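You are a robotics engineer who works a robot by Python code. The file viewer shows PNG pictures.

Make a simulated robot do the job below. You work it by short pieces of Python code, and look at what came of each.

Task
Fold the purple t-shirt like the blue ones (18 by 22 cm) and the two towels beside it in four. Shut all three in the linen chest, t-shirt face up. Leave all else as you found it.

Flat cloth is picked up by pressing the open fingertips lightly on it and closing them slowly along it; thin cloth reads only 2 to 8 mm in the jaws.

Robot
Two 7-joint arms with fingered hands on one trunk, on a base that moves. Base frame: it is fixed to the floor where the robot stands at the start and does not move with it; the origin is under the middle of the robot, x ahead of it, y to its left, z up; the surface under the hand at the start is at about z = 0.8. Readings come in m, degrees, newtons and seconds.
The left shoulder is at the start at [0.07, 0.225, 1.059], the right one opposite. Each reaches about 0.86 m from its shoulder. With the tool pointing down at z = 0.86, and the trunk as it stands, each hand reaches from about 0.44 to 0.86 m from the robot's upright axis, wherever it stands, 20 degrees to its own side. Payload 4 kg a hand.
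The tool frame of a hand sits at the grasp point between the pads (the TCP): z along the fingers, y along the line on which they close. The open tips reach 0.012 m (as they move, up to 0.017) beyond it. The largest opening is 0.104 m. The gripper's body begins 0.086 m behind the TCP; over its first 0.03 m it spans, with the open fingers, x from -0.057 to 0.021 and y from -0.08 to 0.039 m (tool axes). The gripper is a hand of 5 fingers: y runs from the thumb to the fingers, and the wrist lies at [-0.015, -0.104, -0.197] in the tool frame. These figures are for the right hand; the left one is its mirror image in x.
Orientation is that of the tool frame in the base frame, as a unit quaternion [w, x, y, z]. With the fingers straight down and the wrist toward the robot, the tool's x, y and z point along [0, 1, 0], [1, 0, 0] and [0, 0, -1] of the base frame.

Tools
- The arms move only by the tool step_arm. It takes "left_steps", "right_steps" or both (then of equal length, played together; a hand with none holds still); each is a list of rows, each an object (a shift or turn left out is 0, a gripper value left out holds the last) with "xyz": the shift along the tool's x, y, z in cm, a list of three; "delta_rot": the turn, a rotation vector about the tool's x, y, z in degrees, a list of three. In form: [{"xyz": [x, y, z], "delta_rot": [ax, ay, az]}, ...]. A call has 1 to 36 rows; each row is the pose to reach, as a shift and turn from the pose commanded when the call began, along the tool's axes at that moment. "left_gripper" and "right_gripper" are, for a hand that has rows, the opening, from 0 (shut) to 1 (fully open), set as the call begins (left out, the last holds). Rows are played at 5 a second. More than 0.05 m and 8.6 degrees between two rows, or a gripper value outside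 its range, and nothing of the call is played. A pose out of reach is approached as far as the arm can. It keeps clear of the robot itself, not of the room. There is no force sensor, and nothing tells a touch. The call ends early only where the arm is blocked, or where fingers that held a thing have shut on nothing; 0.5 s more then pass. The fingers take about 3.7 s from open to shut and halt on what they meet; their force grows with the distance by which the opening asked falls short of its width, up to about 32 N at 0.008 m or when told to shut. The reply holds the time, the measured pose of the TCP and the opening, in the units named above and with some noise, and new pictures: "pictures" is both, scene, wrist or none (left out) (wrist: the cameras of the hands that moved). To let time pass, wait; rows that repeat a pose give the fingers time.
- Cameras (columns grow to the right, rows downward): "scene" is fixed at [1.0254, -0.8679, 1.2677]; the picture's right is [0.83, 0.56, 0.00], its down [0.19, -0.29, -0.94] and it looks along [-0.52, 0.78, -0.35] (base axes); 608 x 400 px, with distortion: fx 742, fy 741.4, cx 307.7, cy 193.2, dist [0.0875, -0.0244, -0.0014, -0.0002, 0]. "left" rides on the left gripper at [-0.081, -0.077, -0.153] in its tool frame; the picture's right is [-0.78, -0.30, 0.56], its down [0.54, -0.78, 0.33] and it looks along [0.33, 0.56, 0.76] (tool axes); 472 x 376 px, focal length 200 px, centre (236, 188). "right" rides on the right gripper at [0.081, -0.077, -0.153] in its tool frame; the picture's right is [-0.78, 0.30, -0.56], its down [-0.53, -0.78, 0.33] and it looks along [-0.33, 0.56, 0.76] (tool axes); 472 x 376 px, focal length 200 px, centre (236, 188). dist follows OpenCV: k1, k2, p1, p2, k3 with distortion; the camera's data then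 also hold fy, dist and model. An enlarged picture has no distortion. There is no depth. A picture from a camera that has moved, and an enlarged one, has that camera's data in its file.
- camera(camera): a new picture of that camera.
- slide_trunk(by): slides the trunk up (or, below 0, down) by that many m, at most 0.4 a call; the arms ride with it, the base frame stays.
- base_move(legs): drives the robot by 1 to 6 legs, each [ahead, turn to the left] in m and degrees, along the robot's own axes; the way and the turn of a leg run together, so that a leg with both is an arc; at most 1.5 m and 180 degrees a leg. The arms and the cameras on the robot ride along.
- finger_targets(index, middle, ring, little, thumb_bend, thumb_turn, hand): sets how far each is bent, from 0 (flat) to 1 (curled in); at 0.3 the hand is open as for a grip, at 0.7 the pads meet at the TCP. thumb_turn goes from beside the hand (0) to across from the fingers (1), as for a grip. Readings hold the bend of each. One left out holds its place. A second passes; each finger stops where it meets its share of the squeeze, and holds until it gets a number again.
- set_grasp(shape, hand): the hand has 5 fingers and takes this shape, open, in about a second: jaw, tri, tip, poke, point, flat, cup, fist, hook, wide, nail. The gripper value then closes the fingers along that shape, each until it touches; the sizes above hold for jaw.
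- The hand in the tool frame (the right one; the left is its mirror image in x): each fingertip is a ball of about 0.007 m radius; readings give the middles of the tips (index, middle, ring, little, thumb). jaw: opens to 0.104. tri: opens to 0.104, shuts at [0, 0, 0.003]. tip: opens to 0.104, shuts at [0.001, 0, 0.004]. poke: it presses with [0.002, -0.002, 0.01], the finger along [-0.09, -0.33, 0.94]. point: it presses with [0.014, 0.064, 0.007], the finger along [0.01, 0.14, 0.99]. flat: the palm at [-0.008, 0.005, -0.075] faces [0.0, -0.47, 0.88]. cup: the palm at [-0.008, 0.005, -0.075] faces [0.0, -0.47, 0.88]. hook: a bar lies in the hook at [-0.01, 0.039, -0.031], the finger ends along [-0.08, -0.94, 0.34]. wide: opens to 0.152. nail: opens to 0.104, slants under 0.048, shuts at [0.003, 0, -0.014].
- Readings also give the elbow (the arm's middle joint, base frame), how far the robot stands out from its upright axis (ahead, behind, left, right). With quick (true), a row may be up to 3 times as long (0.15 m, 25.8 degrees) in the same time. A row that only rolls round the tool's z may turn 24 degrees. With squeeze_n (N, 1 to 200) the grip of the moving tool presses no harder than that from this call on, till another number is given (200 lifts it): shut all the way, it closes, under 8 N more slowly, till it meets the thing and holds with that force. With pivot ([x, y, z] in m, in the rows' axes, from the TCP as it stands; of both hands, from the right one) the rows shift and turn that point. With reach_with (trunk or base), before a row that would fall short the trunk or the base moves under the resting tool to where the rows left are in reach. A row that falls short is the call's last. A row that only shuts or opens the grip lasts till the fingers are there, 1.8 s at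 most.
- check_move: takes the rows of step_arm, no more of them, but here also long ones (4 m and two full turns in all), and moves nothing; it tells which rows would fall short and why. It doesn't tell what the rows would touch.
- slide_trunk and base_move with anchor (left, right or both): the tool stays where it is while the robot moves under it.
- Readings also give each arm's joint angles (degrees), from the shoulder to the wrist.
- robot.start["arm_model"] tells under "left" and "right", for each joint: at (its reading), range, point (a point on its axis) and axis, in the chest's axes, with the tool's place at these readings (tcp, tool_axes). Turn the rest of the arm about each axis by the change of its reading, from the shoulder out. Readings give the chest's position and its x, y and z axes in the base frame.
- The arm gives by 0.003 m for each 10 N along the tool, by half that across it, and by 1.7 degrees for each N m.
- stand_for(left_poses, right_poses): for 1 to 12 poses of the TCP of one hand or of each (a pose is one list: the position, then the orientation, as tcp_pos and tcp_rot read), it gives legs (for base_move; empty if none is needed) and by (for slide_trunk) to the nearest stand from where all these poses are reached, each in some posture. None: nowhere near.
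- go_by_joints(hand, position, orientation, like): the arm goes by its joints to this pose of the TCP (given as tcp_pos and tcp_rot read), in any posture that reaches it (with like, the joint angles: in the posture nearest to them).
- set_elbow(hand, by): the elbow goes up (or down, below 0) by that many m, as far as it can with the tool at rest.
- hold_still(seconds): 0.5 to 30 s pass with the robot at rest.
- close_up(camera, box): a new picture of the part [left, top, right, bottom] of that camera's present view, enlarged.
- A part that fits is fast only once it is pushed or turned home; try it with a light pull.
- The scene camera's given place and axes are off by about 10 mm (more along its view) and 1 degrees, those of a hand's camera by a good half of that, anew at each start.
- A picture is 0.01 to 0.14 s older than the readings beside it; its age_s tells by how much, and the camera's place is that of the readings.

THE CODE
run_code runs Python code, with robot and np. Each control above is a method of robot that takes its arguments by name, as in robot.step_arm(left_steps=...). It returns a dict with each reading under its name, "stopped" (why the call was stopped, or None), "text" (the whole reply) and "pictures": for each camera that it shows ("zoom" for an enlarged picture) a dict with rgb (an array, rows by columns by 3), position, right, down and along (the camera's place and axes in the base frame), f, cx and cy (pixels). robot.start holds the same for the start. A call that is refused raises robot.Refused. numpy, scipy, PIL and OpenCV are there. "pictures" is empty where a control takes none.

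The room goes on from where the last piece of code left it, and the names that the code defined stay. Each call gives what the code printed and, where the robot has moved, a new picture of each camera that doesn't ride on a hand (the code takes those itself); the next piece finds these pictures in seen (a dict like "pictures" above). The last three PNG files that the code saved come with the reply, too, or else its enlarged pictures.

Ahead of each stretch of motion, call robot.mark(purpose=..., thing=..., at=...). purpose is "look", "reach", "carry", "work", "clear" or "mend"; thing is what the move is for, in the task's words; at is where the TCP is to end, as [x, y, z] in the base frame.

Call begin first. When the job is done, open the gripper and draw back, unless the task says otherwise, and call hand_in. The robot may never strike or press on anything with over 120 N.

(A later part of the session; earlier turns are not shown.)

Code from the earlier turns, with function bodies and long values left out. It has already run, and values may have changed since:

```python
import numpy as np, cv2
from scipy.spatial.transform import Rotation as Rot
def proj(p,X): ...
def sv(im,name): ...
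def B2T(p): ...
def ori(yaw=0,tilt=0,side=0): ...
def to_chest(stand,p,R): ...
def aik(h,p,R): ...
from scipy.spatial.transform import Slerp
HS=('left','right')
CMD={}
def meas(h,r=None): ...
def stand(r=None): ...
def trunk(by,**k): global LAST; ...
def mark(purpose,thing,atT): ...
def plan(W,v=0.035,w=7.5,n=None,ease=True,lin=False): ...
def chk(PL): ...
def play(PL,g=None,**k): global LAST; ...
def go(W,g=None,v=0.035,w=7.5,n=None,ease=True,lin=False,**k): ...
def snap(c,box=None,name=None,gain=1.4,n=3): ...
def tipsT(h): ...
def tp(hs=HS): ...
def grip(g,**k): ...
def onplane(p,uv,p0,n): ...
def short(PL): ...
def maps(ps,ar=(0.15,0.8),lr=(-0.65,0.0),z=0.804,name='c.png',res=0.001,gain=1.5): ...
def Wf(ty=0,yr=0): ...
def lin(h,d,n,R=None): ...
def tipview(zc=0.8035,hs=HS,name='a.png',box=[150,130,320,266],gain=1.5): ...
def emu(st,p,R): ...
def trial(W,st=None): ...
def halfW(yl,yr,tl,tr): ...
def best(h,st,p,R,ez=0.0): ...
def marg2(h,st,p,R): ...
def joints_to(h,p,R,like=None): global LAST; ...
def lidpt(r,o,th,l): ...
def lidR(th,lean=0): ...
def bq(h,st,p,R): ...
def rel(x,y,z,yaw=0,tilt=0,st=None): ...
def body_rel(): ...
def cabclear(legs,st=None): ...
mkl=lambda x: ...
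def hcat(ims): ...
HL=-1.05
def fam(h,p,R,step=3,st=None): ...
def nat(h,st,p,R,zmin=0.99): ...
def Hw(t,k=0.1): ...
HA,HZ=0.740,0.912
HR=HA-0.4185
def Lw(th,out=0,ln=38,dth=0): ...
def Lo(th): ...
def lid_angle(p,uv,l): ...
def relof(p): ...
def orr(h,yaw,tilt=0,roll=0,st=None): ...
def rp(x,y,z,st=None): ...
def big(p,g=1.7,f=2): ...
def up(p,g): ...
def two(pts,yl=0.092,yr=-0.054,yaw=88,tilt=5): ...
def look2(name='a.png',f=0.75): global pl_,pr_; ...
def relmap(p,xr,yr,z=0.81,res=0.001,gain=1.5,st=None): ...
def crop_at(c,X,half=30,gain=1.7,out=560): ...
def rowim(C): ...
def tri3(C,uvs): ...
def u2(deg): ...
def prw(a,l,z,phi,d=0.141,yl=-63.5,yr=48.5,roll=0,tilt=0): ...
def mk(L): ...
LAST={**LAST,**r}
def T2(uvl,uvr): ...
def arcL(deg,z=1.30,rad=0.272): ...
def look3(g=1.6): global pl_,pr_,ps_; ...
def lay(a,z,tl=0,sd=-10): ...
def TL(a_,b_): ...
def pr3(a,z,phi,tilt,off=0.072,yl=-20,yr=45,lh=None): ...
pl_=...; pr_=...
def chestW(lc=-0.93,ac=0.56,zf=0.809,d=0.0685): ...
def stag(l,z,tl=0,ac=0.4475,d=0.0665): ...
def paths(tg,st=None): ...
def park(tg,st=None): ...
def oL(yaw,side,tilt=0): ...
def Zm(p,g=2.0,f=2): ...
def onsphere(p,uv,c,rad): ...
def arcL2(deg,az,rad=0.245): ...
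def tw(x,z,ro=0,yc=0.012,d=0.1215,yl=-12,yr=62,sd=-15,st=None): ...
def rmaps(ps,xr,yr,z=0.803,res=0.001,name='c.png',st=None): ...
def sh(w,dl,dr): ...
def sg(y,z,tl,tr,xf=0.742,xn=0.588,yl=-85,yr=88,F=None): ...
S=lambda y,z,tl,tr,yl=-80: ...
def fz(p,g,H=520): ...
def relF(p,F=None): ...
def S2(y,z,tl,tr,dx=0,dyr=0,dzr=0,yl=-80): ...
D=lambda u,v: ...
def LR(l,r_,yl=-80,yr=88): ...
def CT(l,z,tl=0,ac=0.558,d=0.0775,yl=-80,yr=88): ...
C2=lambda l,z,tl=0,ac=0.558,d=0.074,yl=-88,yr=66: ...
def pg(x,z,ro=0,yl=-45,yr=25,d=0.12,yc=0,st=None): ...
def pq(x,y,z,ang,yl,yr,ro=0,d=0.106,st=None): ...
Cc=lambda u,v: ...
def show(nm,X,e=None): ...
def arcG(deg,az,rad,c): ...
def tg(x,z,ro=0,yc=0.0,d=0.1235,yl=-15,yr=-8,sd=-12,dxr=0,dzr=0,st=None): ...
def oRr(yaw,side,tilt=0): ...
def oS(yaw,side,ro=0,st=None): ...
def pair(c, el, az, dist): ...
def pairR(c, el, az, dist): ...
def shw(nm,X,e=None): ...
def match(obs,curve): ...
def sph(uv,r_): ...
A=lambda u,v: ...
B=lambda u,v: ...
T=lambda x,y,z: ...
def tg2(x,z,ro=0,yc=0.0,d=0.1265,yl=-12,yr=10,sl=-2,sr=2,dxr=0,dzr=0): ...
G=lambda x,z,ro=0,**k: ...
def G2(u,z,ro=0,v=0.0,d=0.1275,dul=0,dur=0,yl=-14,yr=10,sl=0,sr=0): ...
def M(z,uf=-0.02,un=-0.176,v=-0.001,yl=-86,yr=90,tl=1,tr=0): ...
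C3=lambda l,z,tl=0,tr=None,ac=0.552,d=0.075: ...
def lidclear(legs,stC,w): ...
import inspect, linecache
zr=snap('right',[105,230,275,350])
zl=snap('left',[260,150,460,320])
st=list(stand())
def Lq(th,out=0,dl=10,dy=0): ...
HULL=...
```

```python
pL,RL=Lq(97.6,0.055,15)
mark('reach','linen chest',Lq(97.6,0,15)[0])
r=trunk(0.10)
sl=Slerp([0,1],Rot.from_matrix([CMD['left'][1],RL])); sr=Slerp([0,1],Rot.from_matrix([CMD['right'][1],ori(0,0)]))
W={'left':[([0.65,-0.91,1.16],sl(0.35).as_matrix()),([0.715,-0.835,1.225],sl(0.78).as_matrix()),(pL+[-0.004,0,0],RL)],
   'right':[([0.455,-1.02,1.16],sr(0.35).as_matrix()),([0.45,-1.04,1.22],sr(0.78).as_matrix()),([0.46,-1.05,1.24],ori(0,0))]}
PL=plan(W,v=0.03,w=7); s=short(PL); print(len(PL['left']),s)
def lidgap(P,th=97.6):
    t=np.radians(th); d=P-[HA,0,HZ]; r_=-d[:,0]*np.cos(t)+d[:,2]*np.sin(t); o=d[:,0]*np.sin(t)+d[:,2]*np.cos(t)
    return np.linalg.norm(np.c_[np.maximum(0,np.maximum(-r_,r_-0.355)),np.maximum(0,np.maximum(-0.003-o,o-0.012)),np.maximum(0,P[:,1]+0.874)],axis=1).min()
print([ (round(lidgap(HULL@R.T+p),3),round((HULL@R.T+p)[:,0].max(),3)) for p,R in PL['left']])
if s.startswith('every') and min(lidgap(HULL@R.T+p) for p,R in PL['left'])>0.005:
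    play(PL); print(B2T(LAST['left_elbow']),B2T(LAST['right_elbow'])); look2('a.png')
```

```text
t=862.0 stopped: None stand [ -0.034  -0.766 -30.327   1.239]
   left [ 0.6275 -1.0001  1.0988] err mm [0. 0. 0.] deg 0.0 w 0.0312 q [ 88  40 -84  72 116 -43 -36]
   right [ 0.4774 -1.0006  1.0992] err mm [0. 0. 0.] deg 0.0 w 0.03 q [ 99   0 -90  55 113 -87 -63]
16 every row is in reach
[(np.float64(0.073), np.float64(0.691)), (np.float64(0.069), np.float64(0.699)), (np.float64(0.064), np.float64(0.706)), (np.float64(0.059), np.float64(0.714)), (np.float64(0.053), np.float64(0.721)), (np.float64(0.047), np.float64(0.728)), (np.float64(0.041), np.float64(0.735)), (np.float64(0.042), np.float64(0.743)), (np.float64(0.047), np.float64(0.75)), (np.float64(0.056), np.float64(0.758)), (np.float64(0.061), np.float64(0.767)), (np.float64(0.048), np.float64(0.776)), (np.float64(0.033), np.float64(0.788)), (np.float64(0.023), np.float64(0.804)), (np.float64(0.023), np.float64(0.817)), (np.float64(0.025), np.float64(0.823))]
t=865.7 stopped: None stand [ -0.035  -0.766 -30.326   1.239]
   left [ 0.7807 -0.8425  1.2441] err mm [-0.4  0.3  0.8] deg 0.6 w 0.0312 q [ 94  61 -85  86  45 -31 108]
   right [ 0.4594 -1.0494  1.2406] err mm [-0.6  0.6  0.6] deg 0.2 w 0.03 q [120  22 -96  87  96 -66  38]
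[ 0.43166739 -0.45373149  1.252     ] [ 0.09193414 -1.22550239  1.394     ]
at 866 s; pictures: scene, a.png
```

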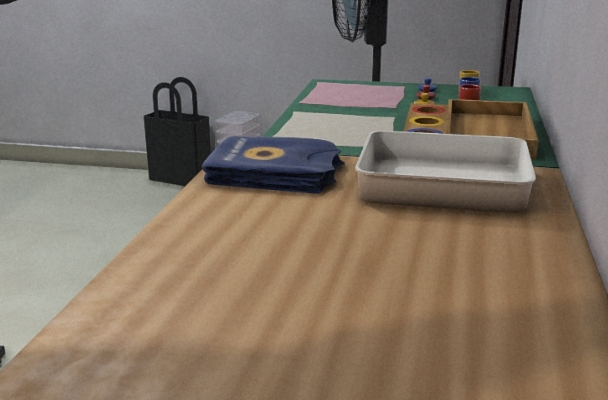

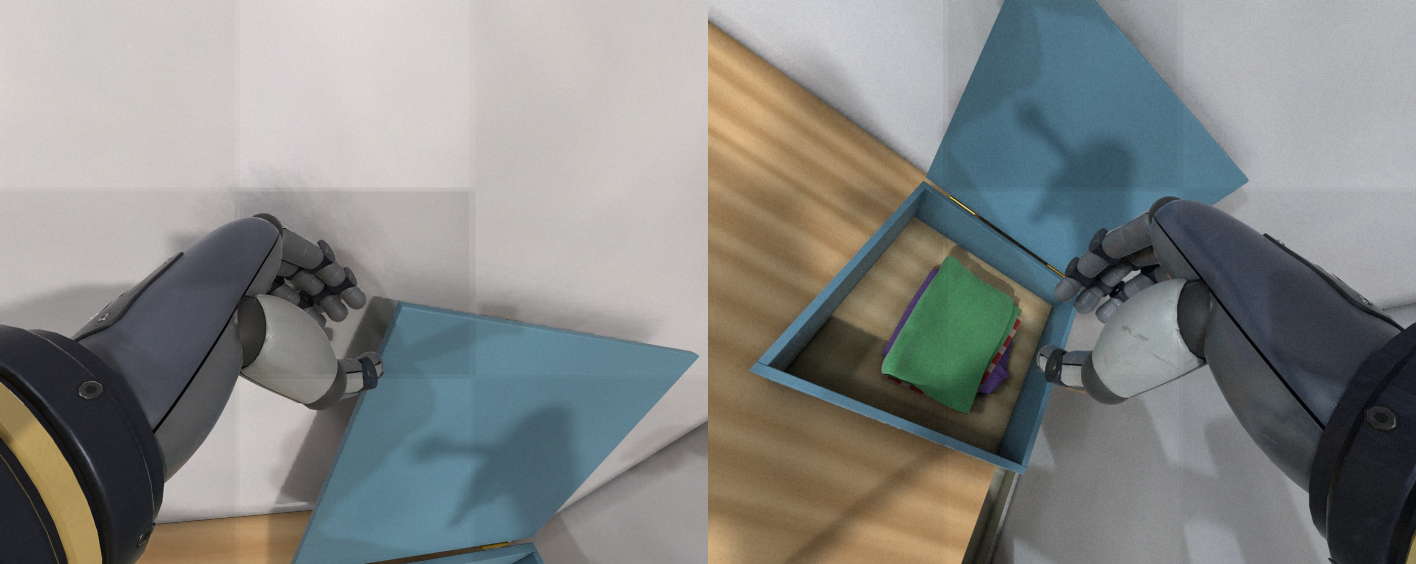

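```python
zl=snap('left',[205,165,325,275]); zr=snap('right',[85,155,235,290])
print(zl['rgb'].shape)
im=np.clip(zl['rgb']*1.4,0,255).astype(np.uint8).copy()
for r_ in (0.355,0.318,0.28):
    for o,c in ((0,(255,0,0)),(0.01,(0,255,0))):
        uv=proj(zl,lidpt(r_,o,97.6,-0.874)); cv2.circle(im,tuple(int(round(a)) for a in uv),3,c,1)
sv(cv2.resize(im,None,fx=2,fy=2,interpolation=cv2.INTER_CUBIC),'a.png'); sv(fz(zr,2.0,700),'b.png')
print(lid_angle(pr_,((1248-708)*2,180*2),-1.242), lid_angle(pl_,(403*2,306*2),-0.874), TL((698,354),(1248,180)))
print(tipsT('left').round(4))
```

```text
(376, 472, 3)
(array([ 0.797, -1.242,  1.257]), np.float64(99.30928691361376)) (array([ 0.796, -0.874,  1.258]), np.float64(99.20688959388778)) (array([ 0.79390137, -1.24026414,  1.25884185]), [0.0005628431922425554, 0.0005628431922424705])
[[ 0.8021 -0.8438  1.253 ]
 [ 0.8037 -0.8352  1.2391]
 [ 0.8045 -0.8226  1.2255]
 [ 0.8038 -0.8051  1.2187]
 [ 0.7597 -0.8498  1.2371]]
at 866 s; pictures: a.png, b.png
```

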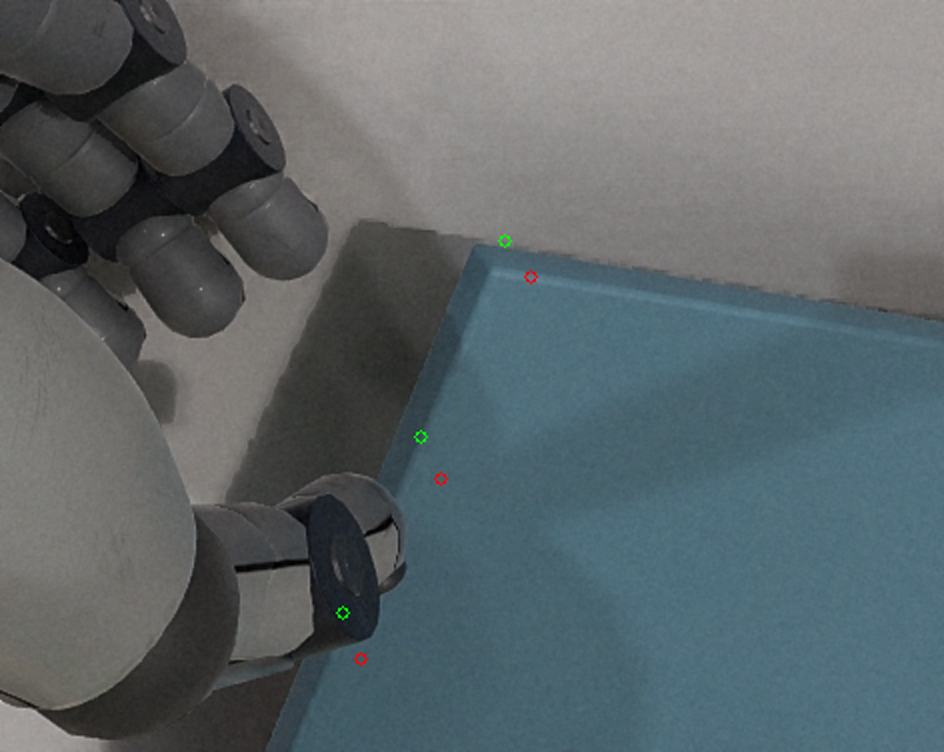

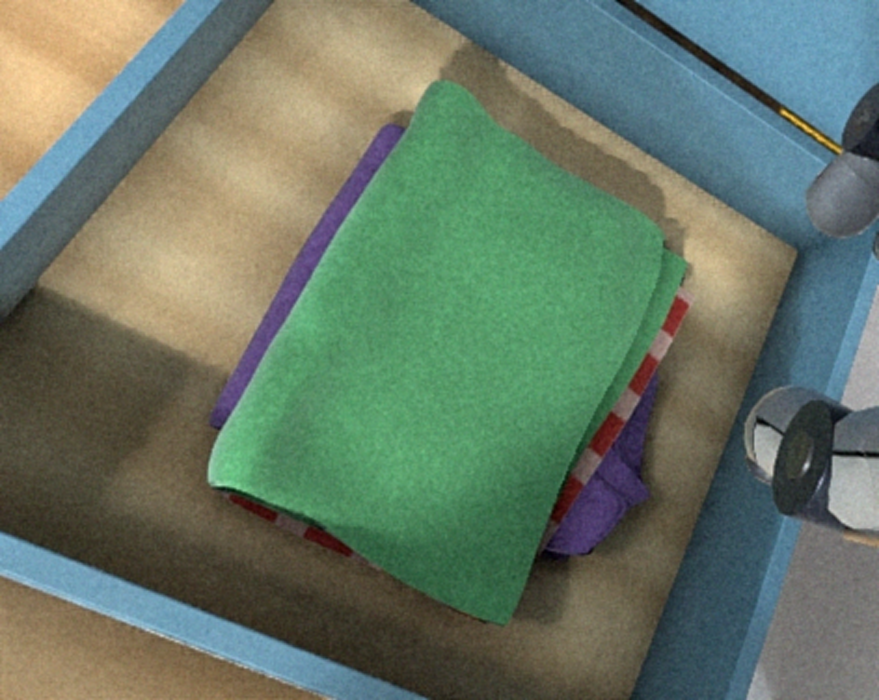

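```python
pG,RG_=Lq(98.5,0,17); print(pG,(HULL@RG_.T+pG)[:,0].max())
mark('reach','linen chest',pG)
r=go({'left':[(pG+[0,0.038,0.011],RG_),(pG,RG_)]},{'left':0.32},v=0.012)
a_=snap('left',[170,130,330,270])
e=np.linalg.norm(meas('left')[0]-pG); print(e)
sv(fz(a_,1.4,600),'a.png')
```

```text
[ 0.78997044 -0.895       1.22606362] 0.8304161354446784
t=867.5 stopped: None stand [ -0.035  -0.766 -30.327   1.239]
   left [ 0.7895 -0.8949  1.2277] err mm [-0.5  0.1  1.6] deg 0.6 w 0.0342 q [ 90  53 -83  82  34 -34 117]
0.0017188858061733972
at 867 s; pictures: scene, a.png
```

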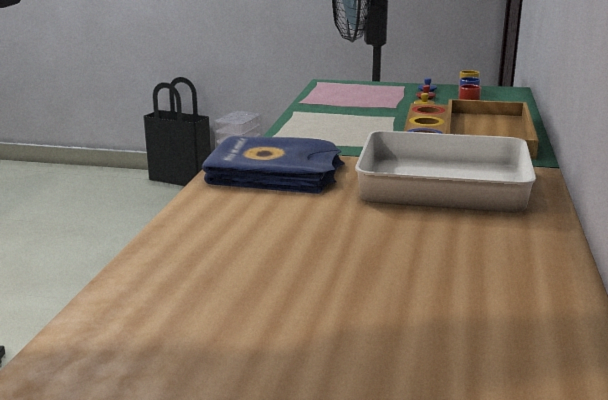

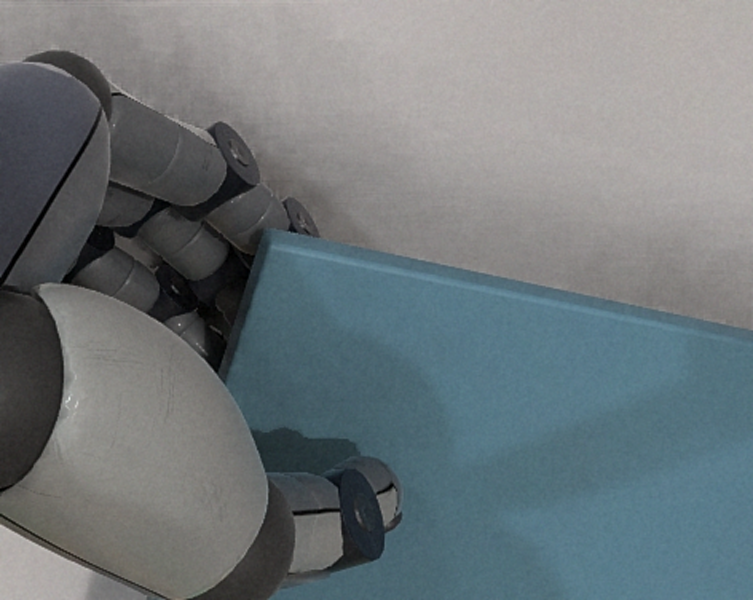

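```python
def Lz(th):
    p,R=Lq(th,0,17)
    if th<57: p,R=Lw(th,0,38,4)
    return p,R
mark('work','linen chest',Lz(55)[0])
r=grip({'left':0},squeeze_n=15); tp(['left'])
w=LAST['left_grip_width']
PL=plan({'left':[Lz(t) for t in (94,88,80,72,64,55)]},v=0.018,w=4.5); s=short(PL); print(len(PL['left']),s)
def lidgap3(P,th):
    t=np.radians(th); d=P-[HA,0,HZ]; r_=-d[:,0]*np.cos(t)+d[:,2]*np.sin(t); o=d[:,0]*np.sin(t)+d[:,2]*np.cos(t)
    return np.linalg.norm(np.c_[np.maximum(0,np.maximum(-r_,r_-0.355)),np.maximum(0,np.maximum(-0.003-o,o-0.012)),np.maximum(0,P[:,1]+0.874)],axis=1).min()
HR_=HULL*[-1,1,1]
print('right hand to lid at 55',lidgap3(HR_@CMD['right'][1].T+CMD['right'][0],55))
if s.startswith('every') and w>0.003:
    play(PL); tp(['left']); print(B2T(LAST['left_elbow'])); look2('a.png')
```

```text
t=869.3 stopped: None stand [ -0.035  -0.765 -30.326   1.239]
   left [ 0.7888 -0.8946  1.2273] err mm [-1.2  0.4  1.2] deg 0.6 w 0.008 q [ 90  53 -83  82  34 -34 117]
     left tips z [1.2342 1.2184 1.2058 1.1994 1.2252] y [ 0.0132  0.0081  0.0057  0.0073 -0.0084] [0.66, 0.69, 0.7, 0.7, 0.67, 1.0]
15 every row is in reach
right hand to lid at 55 0.05392787463139661
t=872.7 stopped: None stand [ -0.036  -0.766 -30.326   1.238]
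   left [ 0.5569 -0.8952  1.1761] err mm [-3.2 -0.2  1.9] deg 0.9 w 0.0061 q [ 81  68 -85 131   2 -53 129]
     left tips z [1.1824 1.1711 1.1607 1.1583 1.1679] y [ 0.0083  0.0081  0.0073  0.0073 -0.0115] [0.7, 0.7, 0.69, 0.7, 0.67, 1.0]
[ 0.40975958 -0.41766145  1.218     ]
at 873 s; pictures: scene, a.png
```

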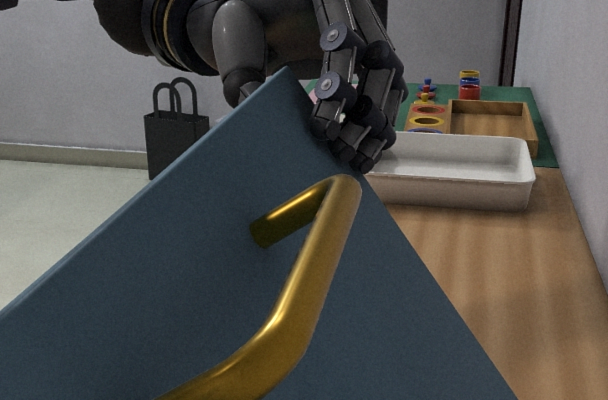

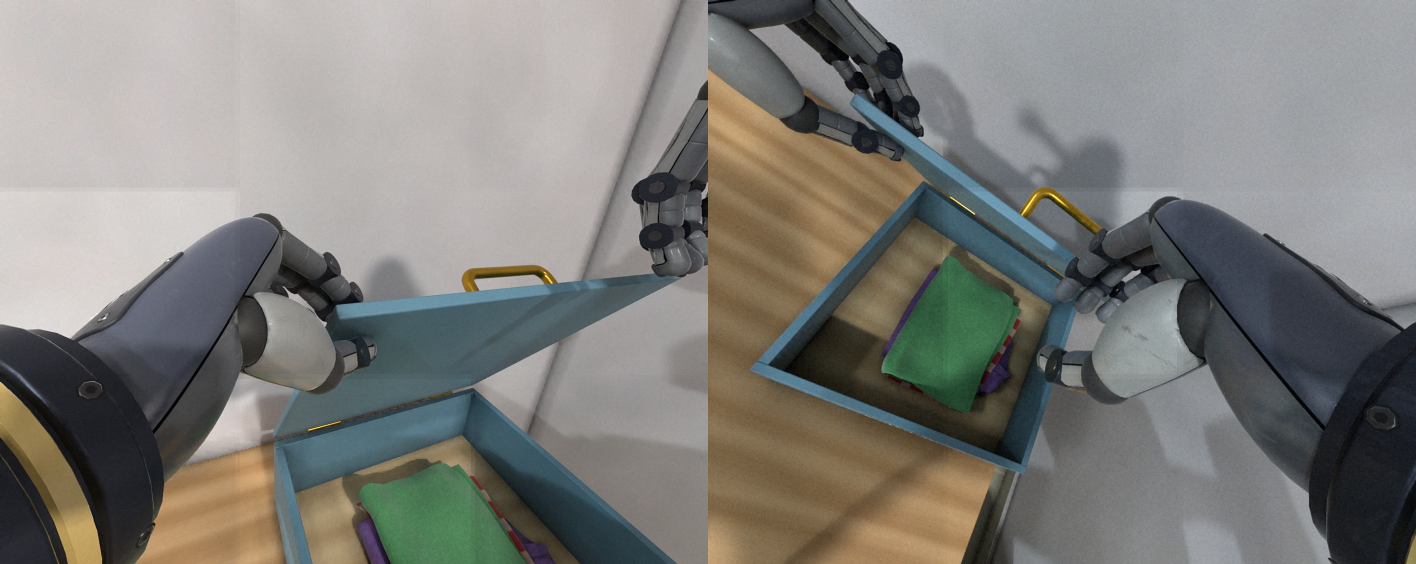

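```python
zl=snap('left',[300,160,380,224]); zr=snap('right',[195,110,275,174])
sv(np.hstack([np.clip(zl['rgb']*1.4,0,255),np.clip(zr['rgb']*1.8,0,255)]).astype(np.uint8),'a.png')
print(TL((470,274),(1043,193)), Hw(55), lidpt(HR,0.042,55,HL))
for p,uv in ((pl_,(470,273)),(pl_,(505,271)),(pl_,(540,270))): print(onplane(p,np.array(uv)*2,[0.59,0,0],[1,0,0]).round(4))
```

```text
(array([ 0.58374995, -1.01015253,  1.19805531]), [0.0009777790016013016, 0.000977779001601369]) (array([ 0.5892328 , -1.05      ,  1.19148442]), array([[ 0.        ,  0.9953962 , -0.09584575],
       [ 1.        ,  0.        ,  0.        ],
       [ 0.        , -0.09584575, -0.9953962 ]])) [ 0.58999956 -1.05        1.19944759]
[ 0.59   -1.0156  1.1974]
[ 0.59   -1.0585  1.197 ]
[ 0.59   -1.1083  1.1954]
at 873 s; pictures: a.png
```

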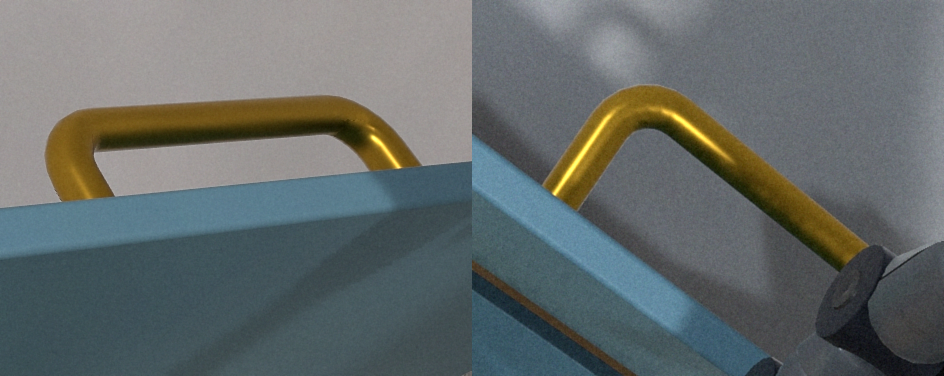

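```python
pH,RH=Hw(54.3,0.12); print(pH)
mark('reach','linen chest',pH)
W={'right':[([0.53,-1.05,1.245],ori(0,-3)),([0.583,-1.05,1.232],RH),(pH+[0.002,0,0.015],RH),(pH,RH)]}
PL=plan(W,v=0.02); s=short(PL); print(len(PL['right']),s)
if s.startswith('every'):
    play(PL,{'right':0.24}); tp(['right'])
    zl=snap('left',[280,130,400,226]); zr=snap('right',[170,140,300,244])
    sv(np.hstack([fz(zl,1.4,520),fz(zr,1.8,520)]),'a.png')
```

```text
[ 0.58559116 -1.05        1.18964526]
10 every row is in reach
t=875.2 stopped: None stand [ -0.036  -0.766 -30.326   1.239]
   right [ 0.5845 -1.05    1.1906] err mm [-1.1 -0.   1. ] deg 0.2 w 0.0224 q [109  -4 -97  39 102 -70  14]
     right tips z [1.1845 1.184  1.1885 1.1993 1.1892] y [ 0.0191  0.0202  0.0196  0.0217 -0.0188] [0.6, 0.6, 0.6, 0.6, 0.61, 1.0]
at 875 s; pictures: scene, a.png
```

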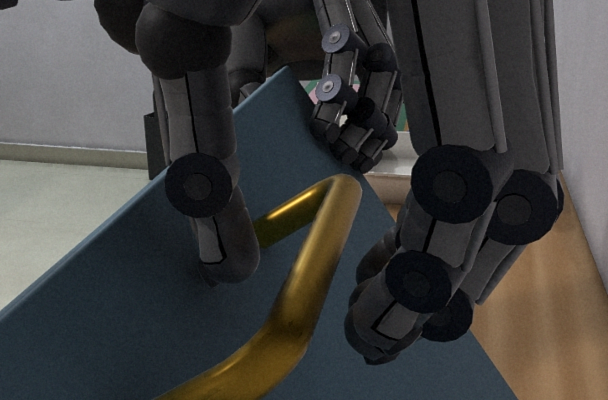

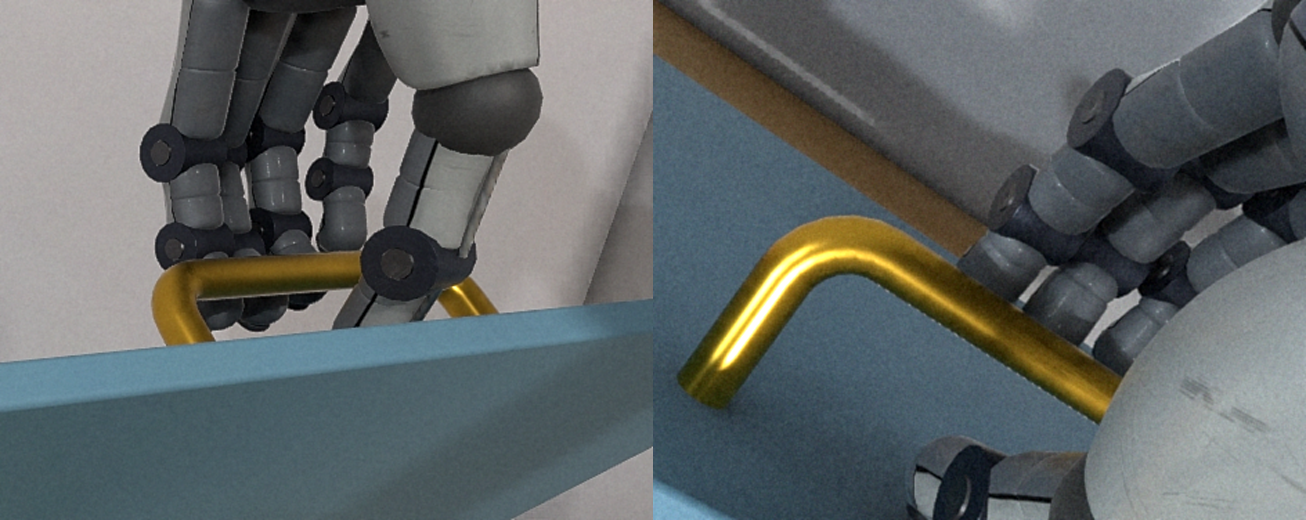

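```python
mark('work','linen chest',pH)
r=grip({'right':0},squeeze_n=200); tp(['right'])
if LAST['right_grip_width']>0.002 or True:
    zr=snap('right',[170,140,300,244]); zs=snap('scene')
    sv(np.hstack([fz(zr,1.8,520),fz(zs,1.8,520)]),'a.png')
```

```text
t=876.5 stopped: None stand [ -0.035  -0.766 -30.315   1.239]
   right [ 0.586  -1.05    1.1884] err mm [ 0.4 -0.  -1.2] deg 0.3 w 0.0 q [109  -4 -97  39 102 -69  13]
     right tips z [1.1843 1.1855 1.1872 1.1997 1.1872] y [ 0.0043  0.0041  0.0079  0.0081 -0.0042] [0.7, 0.71, 0.7, 0.7, 0.71, 1.0]
at 876 s; pictures: scene, a.png
```

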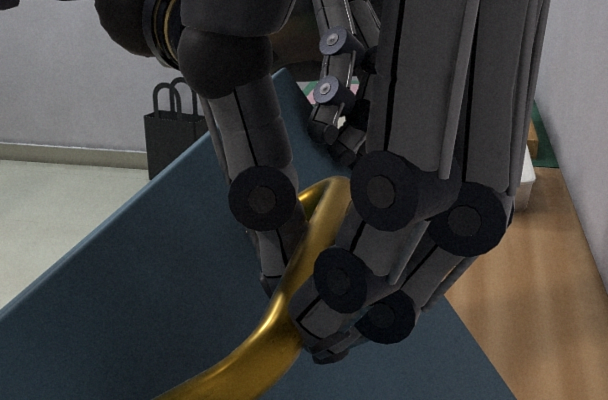

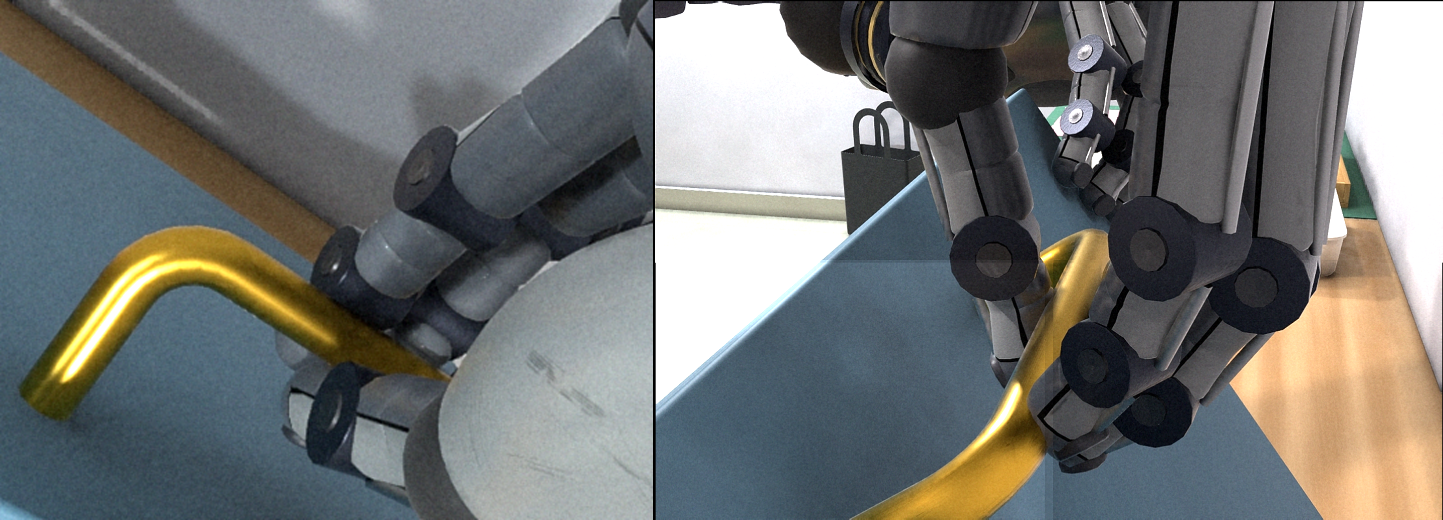

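```python
pO=CMD['left'][0]+np.array([0,0.06,0.02]); RO=CMD['left'][1]
mark('clear','linen chest',pO)
r=grip({'left':0.3},squeeze_n=200); tp()
zr=snap('right',[170,140,300,244])
print(tipsT('right').round(4))
e=np.linalg.norm(meas('right')[0]-CMD['right'][0]); print(e)
zl=snap('left',[180,130,400,306])
sv(np.hstack([fz(zl,1.4,520),fz(zr,1.8,520)]),'a.png')
```

```text
t=878.7 stopped: None stand [ -0.034  -0.766 -30.32    1.239]
   left [ 0.5599 -0.8945  1.1744] err mm [-0.2  0.5  0.2] deg 0.4 w 0.0315 q [ 81  68 -85 131   2 -54 129]
     left tips z [1.1887 1.1769 1.1672 1.1644 1.1612] y [ 0.0236  0.0231  0.0231  0.025  -0.0229] [0.58, 0.58, 0.58, 0.58, 0.58, 1.0]
     right tips z [1.1836 1.1847 1.1867 1.1979 1.1874] y [ 0.0047  0.0028  0.0062  0.0092 -0.0038] [0.7, 0.71, 0.71, 0.7, 0.71, 1.0]
[[ 0.5906 -1.0447  1.1836]
 [ 0.589  -1.0603  1.1847]
 [ 0.5928 -1.0771  1.1867]
 [ 0.5973 -1.0916  1.1979]
 [ 0.5825 -1.0495  1.1874]]
0.0023808098108755358
at 879 s; pictures: scene, a.png
```

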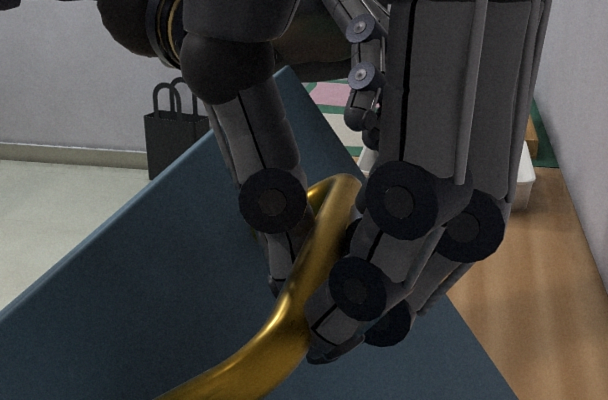

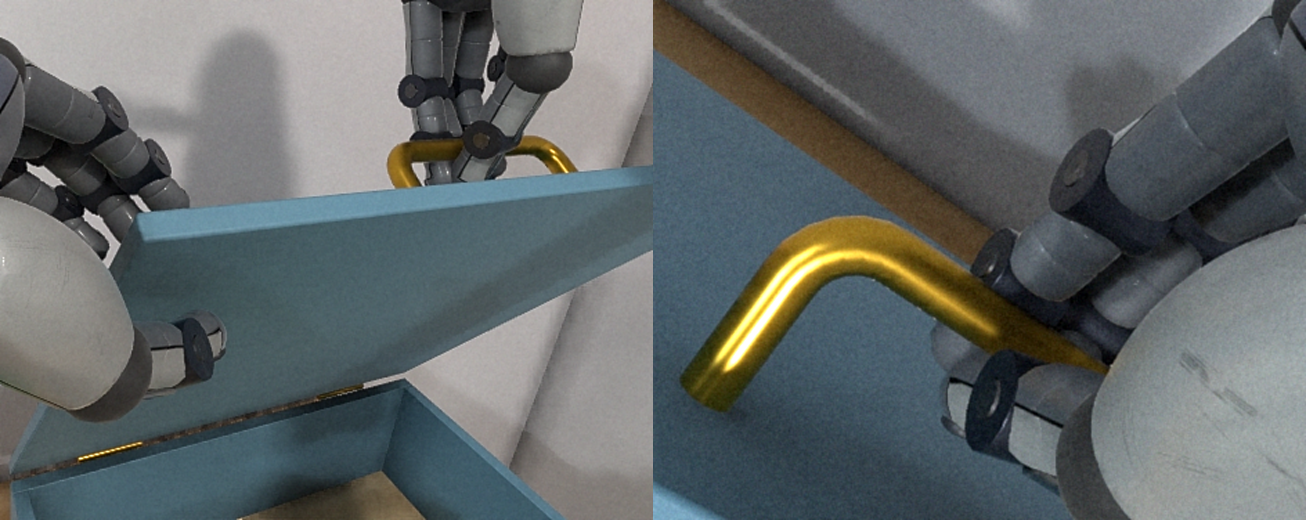

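```python
eL=(np.array([0.47,-0.70,1.12]),ori(-70,10))
sl=Slerp([0,1],Rot.from_matrix([RO,eL[1]]))
P1=plan({'left':[(CMD['left'][0]+[0,0.045,0.012],RO)]},n=3,ease=False)
sv0=dict(CMD); CMD['left']=P1['left'][-1]
PR=plan({'right':[Hw(t,0.12) for t in (48,40,32,24,16,8,3)]},v=0.016,w=4)['right']
PR=PR+[Hw(1.8,0.12),Hw(0.7,0.12),Hw(-0.2,0.12)]
PLf=plan({'left':[(np.array([0.535,-0.79,1.18]),sl(0.35).as_matrix()),eL]},v=0.03,w=6.5)['left']
for h in HS: CMD[h]=sv0[h]
Lrows=P1['left']+PLf; Rrows=[CMD['right']]*3+PR
N=max(len(Lrows),len(Rrows)); print(len(Lrows),len(Rrows))
Lrows+= [Lrows[-1]]*(N-len(Lrows)); Rrows+=[Rrows[-1]]*(N-len(Rrows))
PL={'left':Lrows,'right':Rrows}
s=short(PL); print(s)
print([marg2('left',stand(),*x) for x in Lrows[::2]])
if s.startswith('every'):
    mark('work','linen chest',Hw(0)[0])
    play(PL); tp(['right']); print(B2T(LAST['left_elbow']),B2T(LAST['right_elbow'])); look2('a.png')
```

```text
16 26
every row is in reach
[12, 10, 10, 11, 13, 14, 15, 14, 14, 14, 14, 14, 14]
t=884.5 stopped: None stand [ -0.034  -0.766 -30.32    1.239]
   left [ 0.4692 -0.6995  1.1193] err mm [-0.8  0.5 -0.7] deg 0.5 w 0.0315 q [ 89 100 -77 131 106 -52 -11]
   right [ 0.4183 -1.0494  0.9438] err mm [-0.1  0.6 -1.1] deg 0.3 w 0.0 q [  93   28 -111  106   51  -49   66]
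     right tips z [0.9404 0.9432 0.9444 0.957  0.9416] y [ 0.0028  0.0004  0.0027  0.0089 -0.0041] [0.71, 0.72, 0.71, 0.7, 0.72, 1.0]
[ 0.27240241 -0.30480309  1.2439    ] [ 0.10116685 -1.26608265  1.246     ]
at 884 s; pictures: scene, a.png
```

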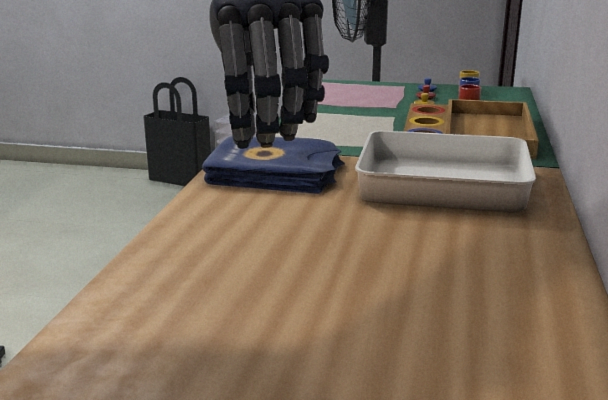

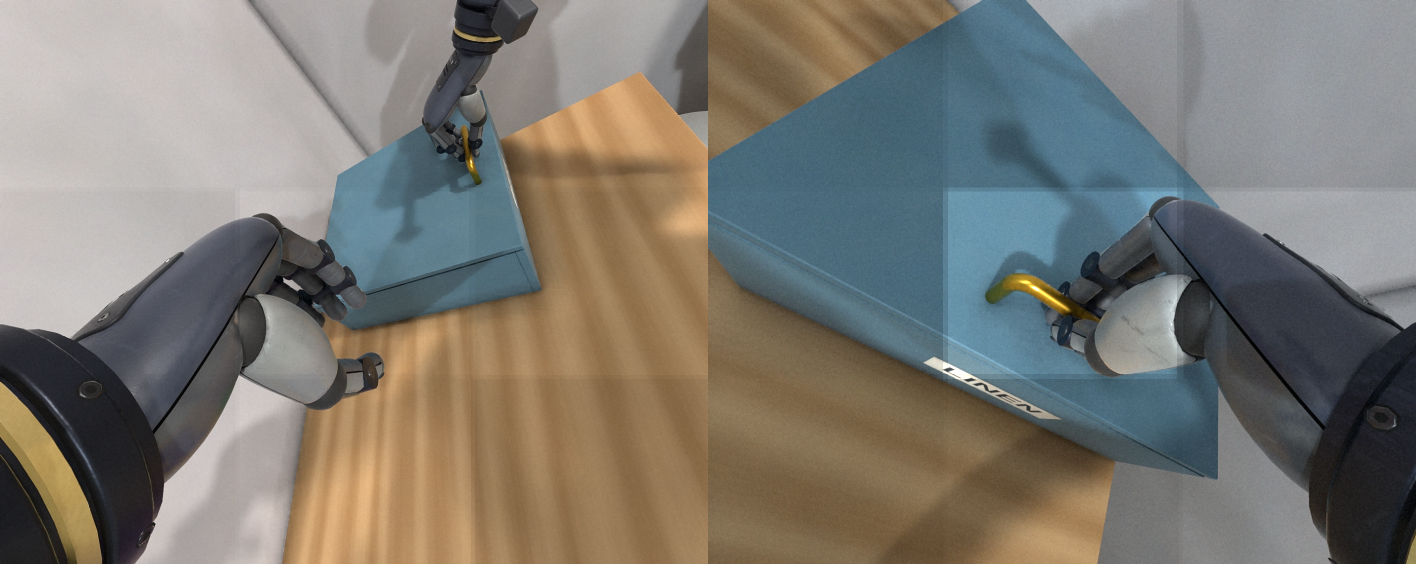

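```python
eR=(np.array([0.33,-1.08,1.10]),ori(-10,0))
mark('clear','linen chest',eR[0])
r=grip({'right':0.3}); tp(['right'])
eL2=(np.array([0.44,-0.70,1.10]),ori(-65,5))
PL=plan({'right':[([0.4185,-1.05,0.99],ori(0,0)),([0.39,-1.06,1.06],ori(-4,0)),eR],'left':[CMD['left'],(0.5*CMD['left'][0]+0.5*eL2[0],ori(-68,8)),eL2]},v=0.02)
s=short(PL); print(len(PL['right']),s,marg2('left',stand(),*eL2),marg2('right',stand(),*eR))
if s.startswith('every'):
    play(PL,{'left':1,'right':1})
    look2('a.png')
    zl=snap('left',[200,40,400,240]); sv(fz(zl,1.5,700),'b.png')
```

```text
t=886.0 stopped: None stand [ -0.035  -0.766 -30.327   1.239]
   right [ 0.418  -1.0494  0.9454] err mm [-0.4  0.6  0.5] deg 0.0 w 0.03 q [  93   28 -111  106   51  -50   66]
     right tips z [0.9408 0.9411 0.9448 0.9575 0.9418] y [ 0.0233  0.0223  0.0237  0.0249 -0.0234] [0.58, 0.58, 0.58, 0.58, 0.58, 1.0]
12 every row is in reach 6 18
t=889.6 stopped: None stand [ -0.035  -0.766 -30.327   1.239]
   right [ 0.3291 -1.0796  1.1009] err mm [-0.9  0.4  0.9] deg 0.3 w 0.0973 q [ 113   43 -104  126   71  -66   69]
   left [ 0.4406 -0.6997  1.0996] err mm [ 0.6  0.3 -0.4] deg 0.8 w 0.0954 q [ 87 100 -76 138  96 -54   3]
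at 892 s; pictures: scene, a.png, b.png
```

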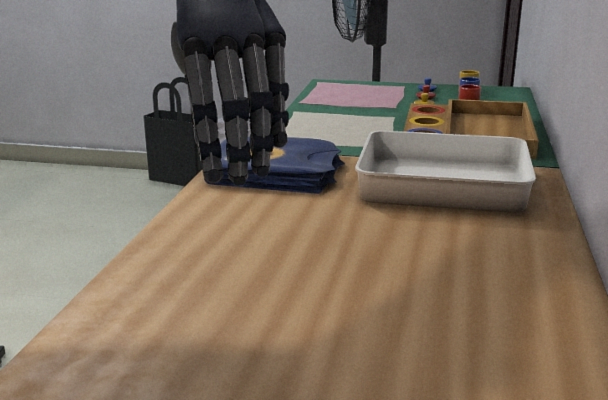

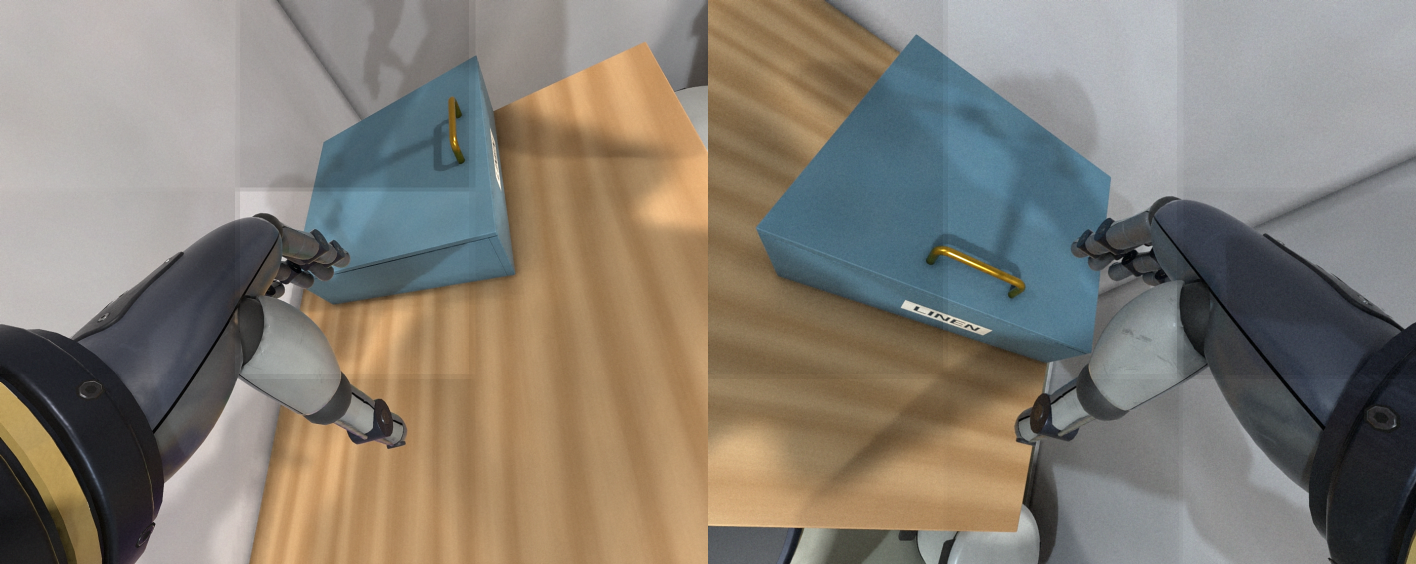

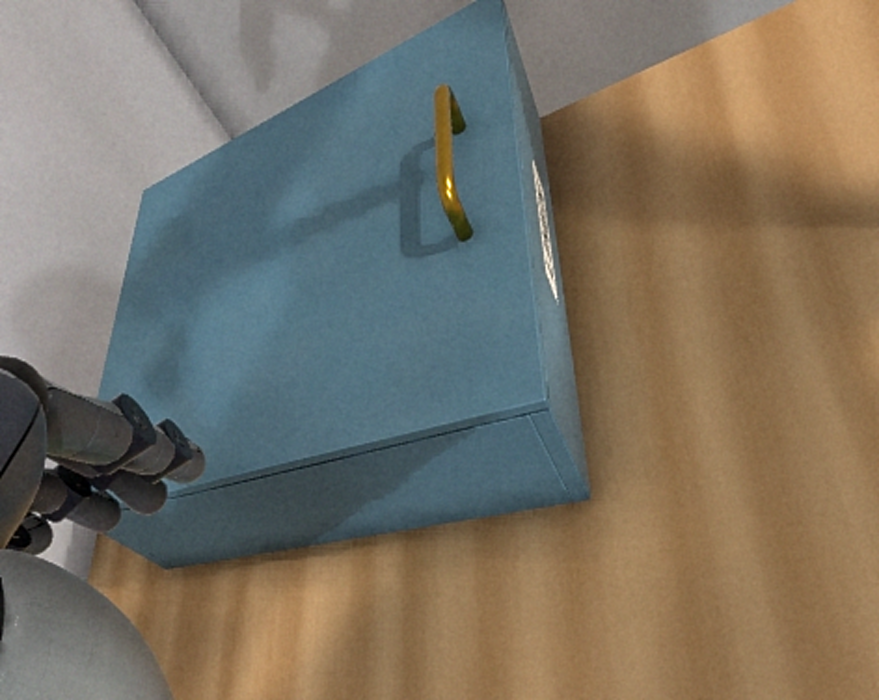

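```python
s0=robot.start['pictures']['scene']['rgb']; s1=robot.camera(camera='scene')['pictures']['scene']['rgb']
sv(cv2.resize(np.clip(np.hstack([s0,s1])*1.4,0,255).astype(np.uint8),None,fx=1.45,fy=1.45,interpolation=cv2.INTER_CUBIC),'a.png')
print('lid front-left corner',TL((497,231),(757,229)))
```

```text
lid front-left corner (array([ 0.38347545, -0.87380809,  0.91942416]), [0.0006445983766344162, 0.0006445983766345425])
at 894 s; pictures: a.png
```

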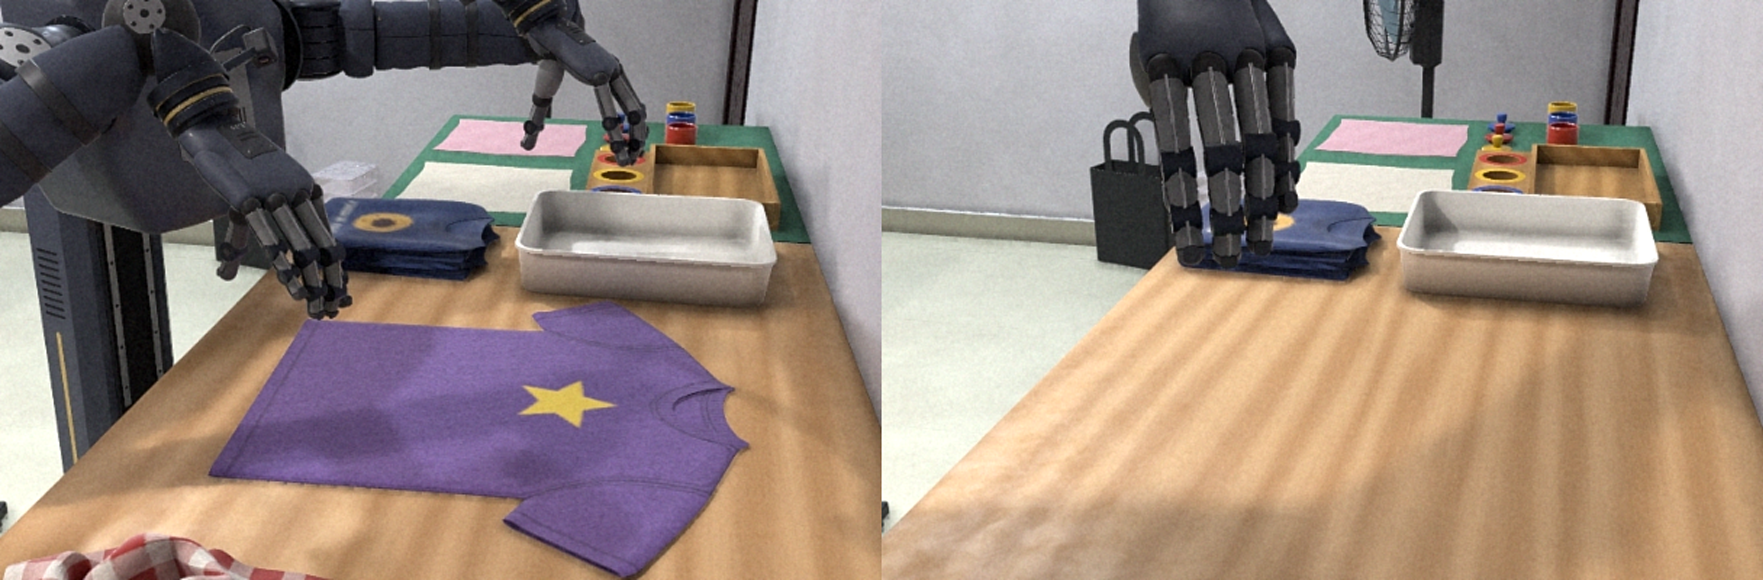

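Request:
hand_in()

```text
Handed in.
```

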